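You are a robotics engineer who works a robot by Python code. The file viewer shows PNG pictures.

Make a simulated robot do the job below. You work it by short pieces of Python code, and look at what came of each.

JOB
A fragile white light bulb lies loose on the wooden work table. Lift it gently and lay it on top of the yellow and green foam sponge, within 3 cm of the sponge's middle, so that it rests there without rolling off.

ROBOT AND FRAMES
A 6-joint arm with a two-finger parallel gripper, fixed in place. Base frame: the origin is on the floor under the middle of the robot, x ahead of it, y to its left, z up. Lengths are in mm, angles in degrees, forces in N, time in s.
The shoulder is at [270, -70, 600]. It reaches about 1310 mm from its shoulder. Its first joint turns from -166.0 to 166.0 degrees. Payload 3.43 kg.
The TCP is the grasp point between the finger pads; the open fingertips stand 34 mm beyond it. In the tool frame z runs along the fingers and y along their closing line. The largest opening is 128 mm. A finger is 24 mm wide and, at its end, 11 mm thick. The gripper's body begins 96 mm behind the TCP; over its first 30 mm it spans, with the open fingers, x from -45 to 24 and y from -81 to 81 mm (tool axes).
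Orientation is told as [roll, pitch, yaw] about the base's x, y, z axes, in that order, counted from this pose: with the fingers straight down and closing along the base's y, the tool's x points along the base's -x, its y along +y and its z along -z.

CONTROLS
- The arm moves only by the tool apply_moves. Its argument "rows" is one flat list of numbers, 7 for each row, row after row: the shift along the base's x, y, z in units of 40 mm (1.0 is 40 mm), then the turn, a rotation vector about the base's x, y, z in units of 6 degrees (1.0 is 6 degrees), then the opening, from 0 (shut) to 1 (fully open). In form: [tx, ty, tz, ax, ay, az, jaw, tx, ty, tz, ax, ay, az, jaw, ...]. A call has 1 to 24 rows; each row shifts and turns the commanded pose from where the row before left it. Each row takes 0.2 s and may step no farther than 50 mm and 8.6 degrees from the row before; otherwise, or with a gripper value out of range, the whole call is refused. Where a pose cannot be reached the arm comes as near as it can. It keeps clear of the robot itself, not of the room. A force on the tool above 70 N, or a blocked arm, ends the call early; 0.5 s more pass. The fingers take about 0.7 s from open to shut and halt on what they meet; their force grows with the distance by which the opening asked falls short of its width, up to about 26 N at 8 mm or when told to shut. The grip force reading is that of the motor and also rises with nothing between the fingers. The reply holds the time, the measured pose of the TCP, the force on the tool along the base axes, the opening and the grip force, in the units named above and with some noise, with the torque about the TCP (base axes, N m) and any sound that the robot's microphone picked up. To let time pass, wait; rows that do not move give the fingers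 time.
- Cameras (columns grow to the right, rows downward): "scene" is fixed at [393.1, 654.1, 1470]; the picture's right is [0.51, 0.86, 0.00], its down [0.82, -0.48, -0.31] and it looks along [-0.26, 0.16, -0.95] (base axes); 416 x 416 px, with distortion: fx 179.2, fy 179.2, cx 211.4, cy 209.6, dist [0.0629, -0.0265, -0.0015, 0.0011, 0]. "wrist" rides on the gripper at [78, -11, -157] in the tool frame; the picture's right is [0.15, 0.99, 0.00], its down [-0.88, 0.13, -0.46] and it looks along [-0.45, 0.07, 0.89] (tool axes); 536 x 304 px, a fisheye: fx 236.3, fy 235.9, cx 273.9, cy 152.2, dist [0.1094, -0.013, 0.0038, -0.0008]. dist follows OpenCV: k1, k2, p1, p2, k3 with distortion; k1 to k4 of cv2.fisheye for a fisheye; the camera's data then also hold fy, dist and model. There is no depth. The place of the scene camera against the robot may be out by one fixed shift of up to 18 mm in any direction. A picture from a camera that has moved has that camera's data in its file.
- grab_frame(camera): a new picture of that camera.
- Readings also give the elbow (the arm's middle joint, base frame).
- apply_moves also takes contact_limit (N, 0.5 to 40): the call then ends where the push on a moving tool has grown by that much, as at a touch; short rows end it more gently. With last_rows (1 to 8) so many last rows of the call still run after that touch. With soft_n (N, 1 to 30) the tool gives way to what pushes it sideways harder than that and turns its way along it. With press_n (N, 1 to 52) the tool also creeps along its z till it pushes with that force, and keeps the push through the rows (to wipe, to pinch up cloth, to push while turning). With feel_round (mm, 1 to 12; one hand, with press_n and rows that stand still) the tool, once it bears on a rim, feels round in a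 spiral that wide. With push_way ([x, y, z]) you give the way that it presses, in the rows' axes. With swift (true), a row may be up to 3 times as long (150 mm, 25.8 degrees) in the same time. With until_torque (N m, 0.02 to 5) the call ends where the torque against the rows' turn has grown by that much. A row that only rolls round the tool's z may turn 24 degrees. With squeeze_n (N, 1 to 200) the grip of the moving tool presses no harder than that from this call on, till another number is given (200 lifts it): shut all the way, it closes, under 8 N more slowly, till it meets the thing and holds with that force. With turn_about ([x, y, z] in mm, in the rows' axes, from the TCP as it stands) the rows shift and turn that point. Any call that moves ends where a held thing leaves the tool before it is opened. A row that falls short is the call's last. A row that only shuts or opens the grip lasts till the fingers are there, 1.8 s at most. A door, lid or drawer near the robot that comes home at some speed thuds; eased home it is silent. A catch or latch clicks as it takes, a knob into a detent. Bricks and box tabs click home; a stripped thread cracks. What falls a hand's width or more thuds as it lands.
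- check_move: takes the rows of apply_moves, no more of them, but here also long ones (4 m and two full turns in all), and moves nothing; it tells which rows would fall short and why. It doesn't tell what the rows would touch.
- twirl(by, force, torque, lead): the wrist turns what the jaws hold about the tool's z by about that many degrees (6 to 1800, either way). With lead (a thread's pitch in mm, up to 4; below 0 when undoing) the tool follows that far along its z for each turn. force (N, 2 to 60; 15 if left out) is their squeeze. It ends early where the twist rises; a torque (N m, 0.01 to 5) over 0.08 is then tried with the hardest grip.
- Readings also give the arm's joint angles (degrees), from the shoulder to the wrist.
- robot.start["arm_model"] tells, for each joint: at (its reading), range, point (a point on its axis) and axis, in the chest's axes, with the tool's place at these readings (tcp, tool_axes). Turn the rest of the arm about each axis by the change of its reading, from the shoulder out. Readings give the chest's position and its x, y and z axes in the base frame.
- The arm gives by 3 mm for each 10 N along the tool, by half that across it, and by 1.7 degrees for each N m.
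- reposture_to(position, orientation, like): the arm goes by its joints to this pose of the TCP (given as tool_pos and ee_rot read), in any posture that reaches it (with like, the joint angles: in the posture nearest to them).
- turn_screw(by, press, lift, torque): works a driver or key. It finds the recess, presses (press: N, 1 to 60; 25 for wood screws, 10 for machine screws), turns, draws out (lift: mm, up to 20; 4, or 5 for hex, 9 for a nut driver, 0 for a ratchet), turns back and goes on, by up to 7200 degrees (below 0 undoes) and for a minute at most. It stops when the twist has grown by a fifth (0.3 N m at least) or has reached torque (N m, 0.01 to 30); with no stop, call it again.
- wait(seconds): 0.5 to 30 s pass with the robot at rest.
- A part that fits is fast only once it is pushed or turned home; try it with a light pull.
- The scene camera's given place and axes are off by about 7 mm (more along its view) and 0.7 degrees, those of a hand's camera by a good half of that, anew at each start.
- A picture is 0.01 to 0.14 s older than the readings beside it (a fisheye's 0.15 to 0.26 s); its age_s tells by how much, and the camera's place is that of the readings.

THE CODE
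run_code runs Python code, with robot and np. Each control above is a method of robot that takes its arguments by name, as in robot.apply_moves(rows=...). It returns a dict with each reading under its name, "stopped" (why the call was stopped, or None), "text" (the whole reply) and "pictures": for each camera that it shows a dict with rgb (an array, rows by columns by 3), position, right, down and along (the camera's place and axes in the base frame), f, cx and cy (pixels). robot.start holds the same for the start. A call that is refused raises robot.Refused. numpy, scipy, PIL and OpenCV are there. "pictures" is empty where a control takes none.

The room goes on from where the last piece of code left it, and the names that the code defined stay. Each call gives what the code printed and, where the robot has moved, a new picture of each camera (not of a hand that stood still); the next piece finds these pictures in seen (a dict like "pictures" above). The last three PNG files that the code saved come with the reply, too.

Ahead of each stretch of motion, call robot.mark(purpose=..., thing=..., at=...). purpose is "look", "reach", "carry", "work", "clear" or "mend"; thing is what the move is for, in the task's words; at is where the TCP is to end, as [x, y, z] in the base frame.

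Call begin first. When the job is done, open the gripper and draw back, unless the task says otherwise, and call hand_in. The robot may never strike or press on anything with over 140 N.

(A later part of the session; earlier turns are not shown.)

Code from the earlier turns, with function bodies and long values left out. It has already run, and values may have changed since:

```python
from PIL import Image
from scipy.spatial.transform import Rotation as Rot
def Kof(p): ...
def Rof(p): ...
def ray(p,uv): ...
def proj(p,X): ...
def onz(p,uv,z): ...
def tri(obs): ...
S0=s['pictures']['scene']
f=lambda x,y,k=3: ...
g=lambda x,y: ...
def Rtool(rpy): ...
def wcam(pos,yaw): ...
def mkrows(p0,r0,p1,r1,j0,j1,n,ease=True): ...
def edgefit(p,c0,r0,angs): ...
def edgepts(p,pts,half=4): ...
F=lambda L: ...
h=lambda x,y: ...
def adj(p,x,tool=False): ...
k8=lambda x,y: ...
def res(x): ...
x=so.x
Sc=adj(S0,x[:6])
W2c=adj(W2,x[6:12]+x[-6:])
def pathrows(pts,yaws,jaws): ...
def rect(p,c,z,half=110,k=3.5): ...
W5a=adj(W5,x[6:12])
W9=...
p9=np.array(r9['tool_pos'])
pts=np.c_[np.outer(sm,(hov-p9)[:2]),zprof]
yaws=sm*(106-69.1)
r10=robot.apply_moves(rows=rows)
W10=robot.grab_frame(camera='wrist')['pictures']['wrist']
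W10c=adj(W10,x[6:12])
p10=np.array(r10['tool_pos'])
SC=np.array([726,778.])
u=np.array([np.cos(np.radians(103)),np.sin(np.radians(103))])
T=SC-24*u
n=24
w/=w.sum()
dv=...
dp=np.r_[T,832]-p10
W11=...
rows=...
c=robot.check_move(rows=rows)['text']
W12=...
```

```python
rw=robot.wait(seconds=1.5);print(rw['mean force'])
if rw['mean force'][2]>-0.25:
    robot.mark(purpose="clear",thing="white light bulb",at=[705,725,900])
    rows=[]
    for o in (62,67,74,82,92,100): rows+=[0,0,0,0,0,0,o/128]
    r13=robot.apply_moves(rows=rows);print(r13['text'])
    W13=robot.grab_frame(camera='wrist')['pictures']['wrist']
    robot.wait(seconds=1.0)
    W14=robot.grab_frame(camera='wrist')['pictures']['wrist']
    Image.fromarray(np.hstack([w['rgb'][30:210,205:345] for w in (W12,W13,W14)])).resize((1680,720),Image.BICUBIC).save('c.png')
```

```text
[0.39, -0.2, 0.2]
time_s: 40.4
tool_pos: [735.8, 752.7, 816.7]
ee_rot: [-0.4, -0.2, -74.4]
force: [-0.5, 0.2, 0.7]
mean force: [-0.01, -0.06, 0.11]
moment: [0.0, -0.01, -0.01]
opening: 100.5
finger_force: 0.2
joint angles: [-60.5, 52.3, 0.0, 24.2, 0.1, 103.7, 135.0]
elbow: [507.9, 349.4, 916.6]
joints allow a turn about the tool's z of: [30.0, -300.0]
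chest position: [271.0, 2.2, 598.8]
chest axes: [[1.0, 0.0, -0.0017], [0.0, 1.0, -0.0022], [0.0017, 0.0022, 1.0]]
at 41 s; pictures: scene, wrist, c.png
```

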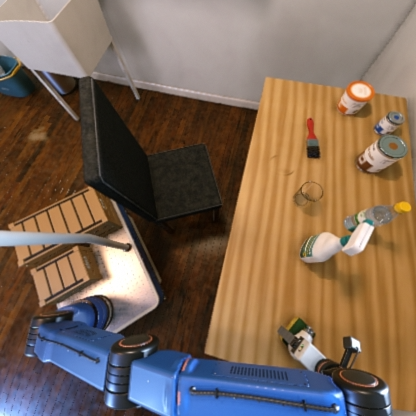

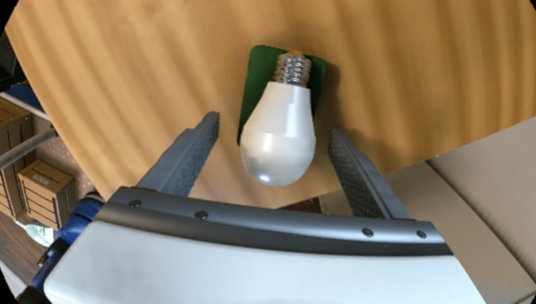

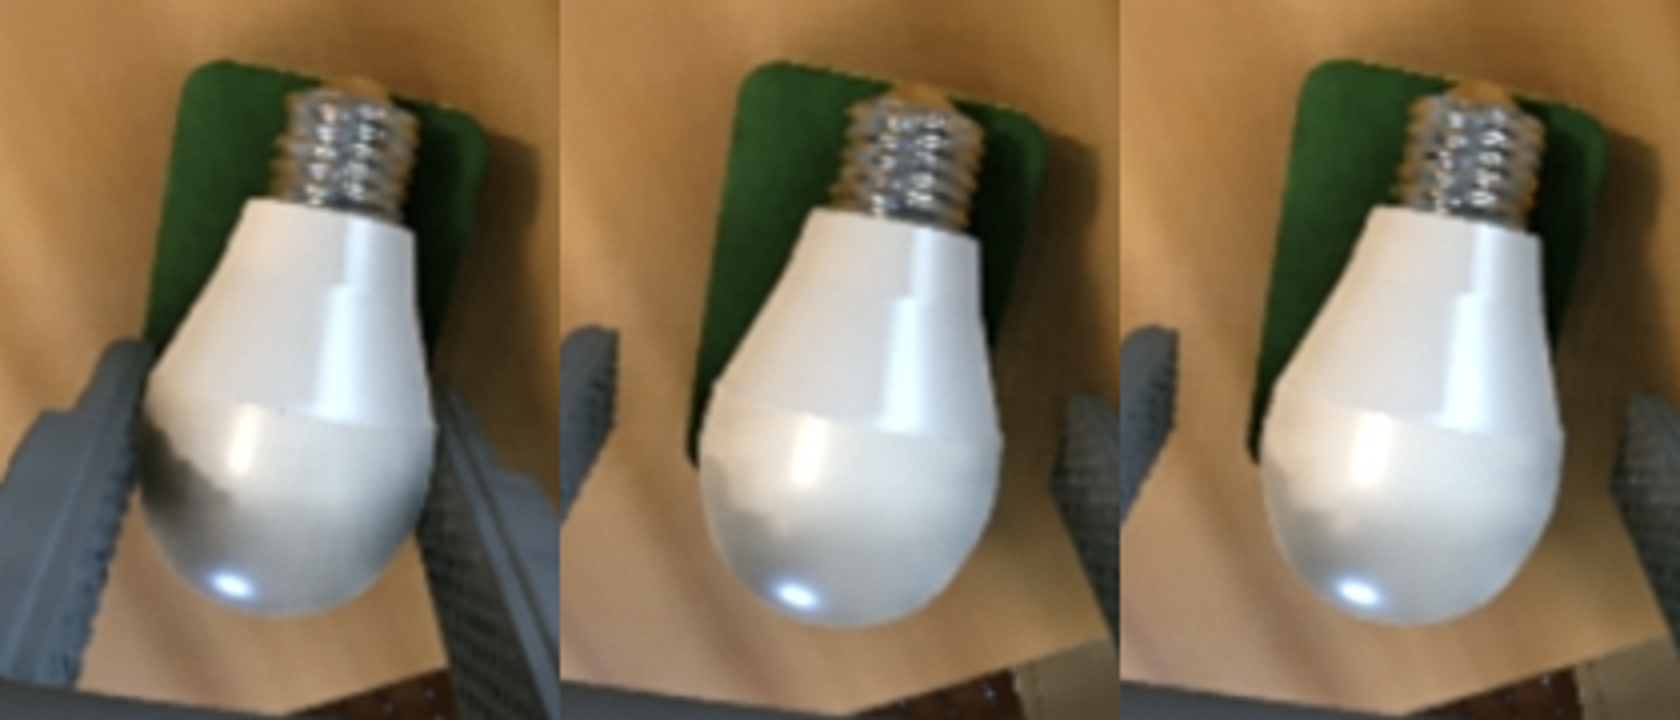

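```python
pts=np.array([[0,0,0],[.5,-2,6],[1.5,-7,18],[3,-17,36],[2,-32,56],[-6,-52,76],[-20,-73,92],[-34,-90,102],[-42,-99,106]],float)
robot.mark(purpose="clear",thing="white light bulb",at=[float(v) for v in np.array(r13['tool_pos'])+pts[-1]])
rows=pathrows(pts,[0]*9,[100/128,.83,.9,.95,1,1,1,1,1])
c=robot.check_move(rows=rows)['text'];print(c)
if c.startswith('every row is in reach'):
    r15=robot.apply_moves(rows=rows);print(r15['text'])
    Sa=robot.grab_frame(camera='scene')['pictures']['scene'];Wa=robot.grab_frame(camera='wrist')['pictures']['wrist']
    print(robot.wait(seconds=3)['text'])
    Sb=robot.grab_frame(camera='scene')['pictures']['scene'];Wb=robot.grab_frame(camera='wrist')['pictures']['wrist']
    Image.fromarray(np.hstack([p['rgb'][305:375,265:335] for p in (S0,Sa,Sb)])).resize((1680,560),Image.BICUBIC).save('a.png')
    Image.fromarray(np.hstack([p['rgb'][0:130,220:350] for p in (Wa,Wb)])).resize((1560,780),Image.BICUBIC).save('b.png')
    Image.fromarray(np.hstack([S0['rgb'],Sb['rgb']])).resize((1664,832),Image.BICUBIC).save('c.png')
```

```text
every row is in reach
time_s: 43.6
tool_pos: [692.6, 652.9, 922.3]
ee_rot: [-0.3, 0.0, -74.4]
force: [0.8, 0.2, -0.3]
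moment: [0.02, -0.01, 0.01]
opening: 128.0
finger_force: 0.0
joint angles: [-59.7, 35.0, 0.0, 44.2, 0.1, 100.8, 134.2]
elbow: [455.4, 245.4, 1042.7]
joints allow a turn about the tool's z of: [30.0, -300.0]
chest position: [271.0, 1.9, 598.8]
chest axes: [[1.0, -0.0001, -0.0017], [0.0001, 1.0, -0.0017], [0.0017, 0.0017, 1.0]]
time_s: 46.6
tool_pos: [692.8, 653.0, 922.0]
ee_rot: [-0.4, 0.0, -74.4]
force: [0.2, 0.1, -0.3]
mean force: [-0.14, 0.09, -0.03]
moment: [-0.03, -0.01, -0.02]
opening: 128.0
finger_force: 0.1
joint angles: [-59.6, 35.1, 0.0, 44.2, 0.1, 100.8, 134.1]
elbow: [454.8, 246.7, 1042.5]
chest position: [271.0, 1.9, 598.8]
chest axes: [[1.0, 0.0, -0.0017], [0.0, 1.0, -0.0017], [0.0017, 0.0017, 1.0]]
at 47 s; pictures: scene, wrist, a.png, b.png, c.png
```

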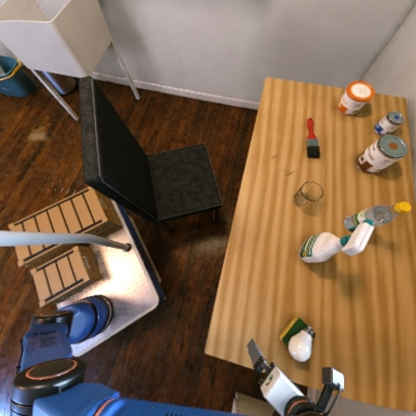

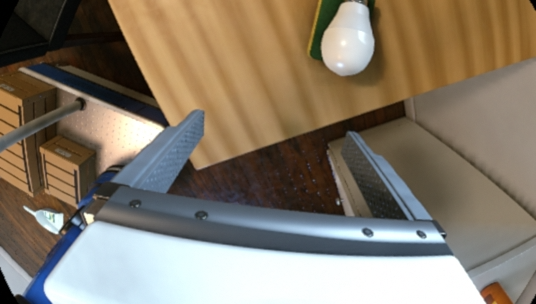

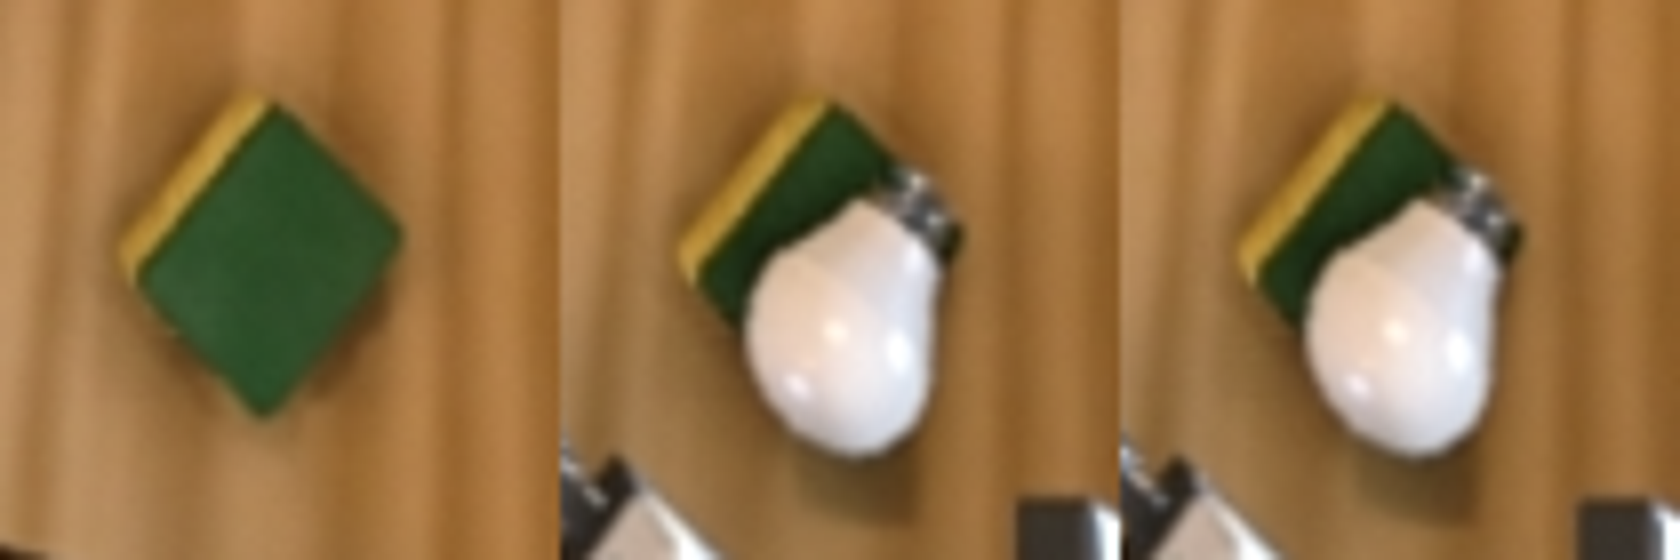

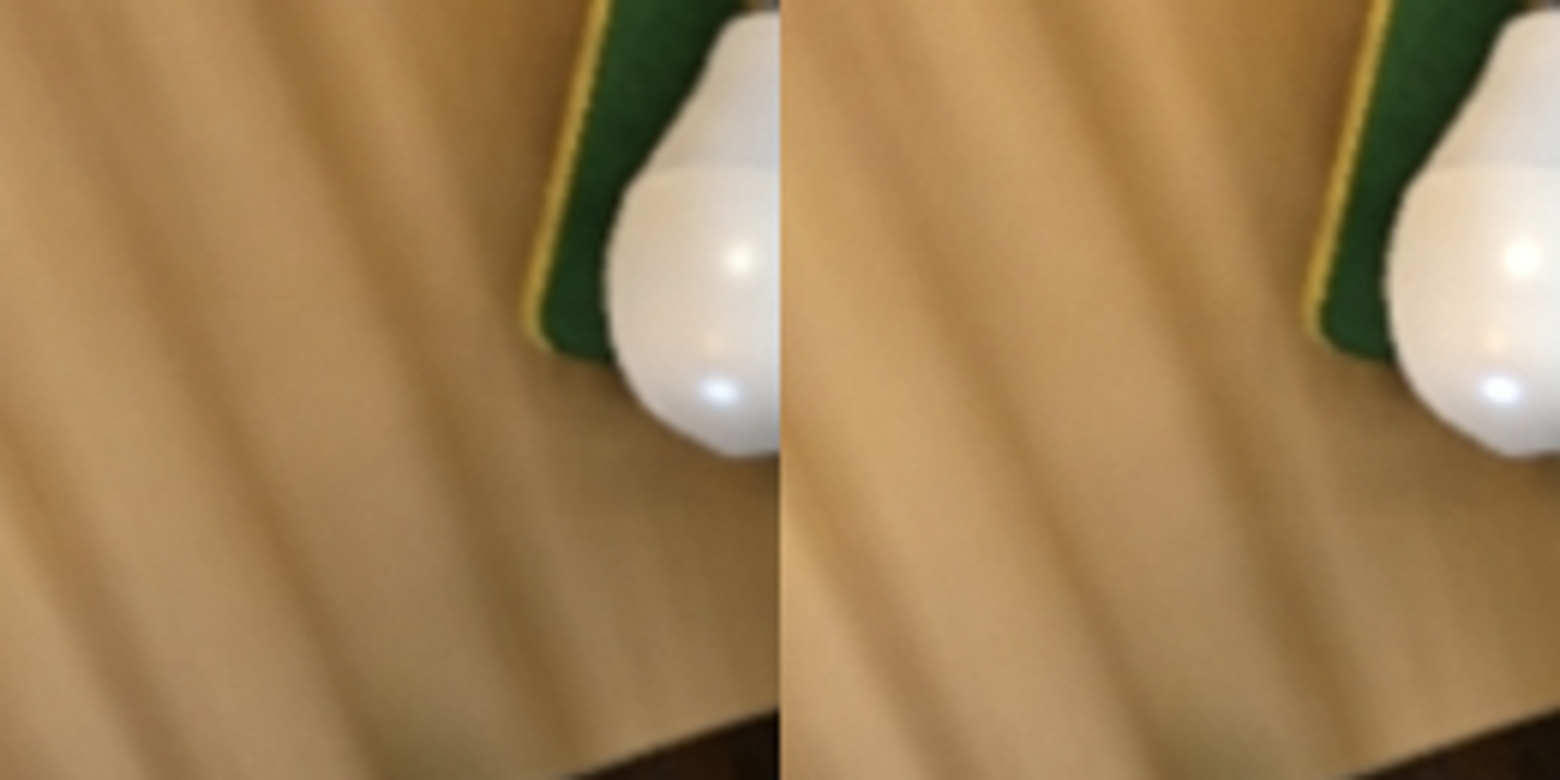

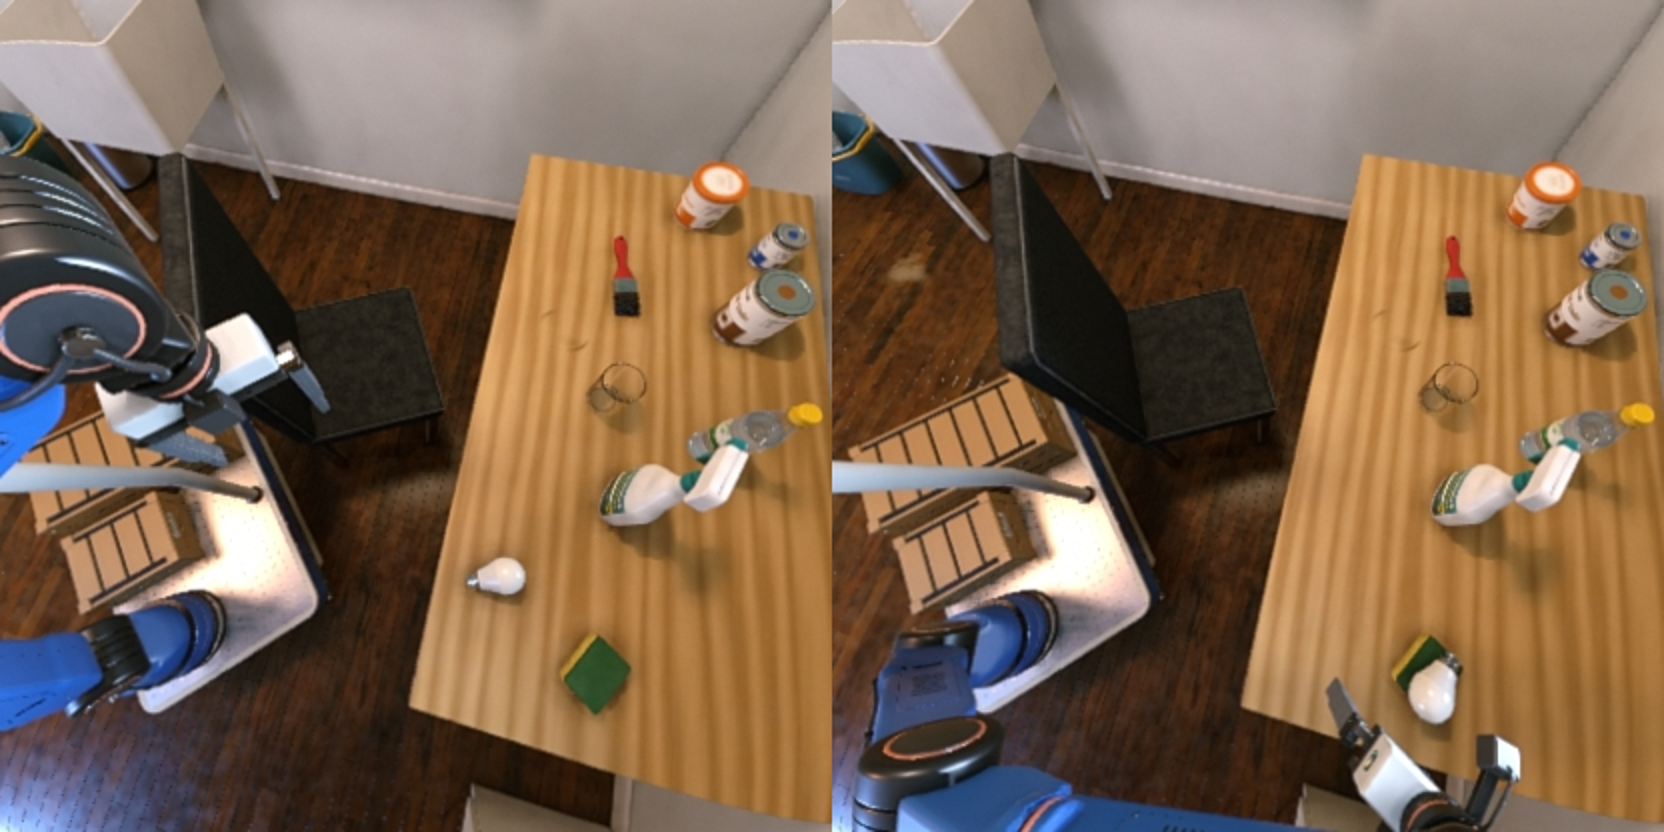

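```python
m=lambda x,y:((x-1120+.5)/8-.5+265,(y+.5)/8-.5+305)
mid=onz(Sc,[g(757,503),g(886,632),g(746,821),g(616,685)],777).mean(0)
gl=onz(Sc,m(1400,352),806.5);ce=onz(Sc,m(1492,203),791)
a=(gl-ce)/np.linalg.norm(gl-ce);ctr=(ce+gl+a*30)/2
print(mid,gl,ce,ctr,'centre off',np.linalg.norm((ctr-mid)[:2]),'globe off',np.linalg.norm((gl-mid)[:2]))
```

```text
[727.3 778.5 777. ] [738.8 756.2 806.5] [726.  822.1 791. ] [735.2 774.8 802.1] centre off 8.645980720752055 globe off 25.01313661577988
at 47 s; pictures: none, as the robot has not moved
```

Request:
hand_in()

```text
Handed in.
```

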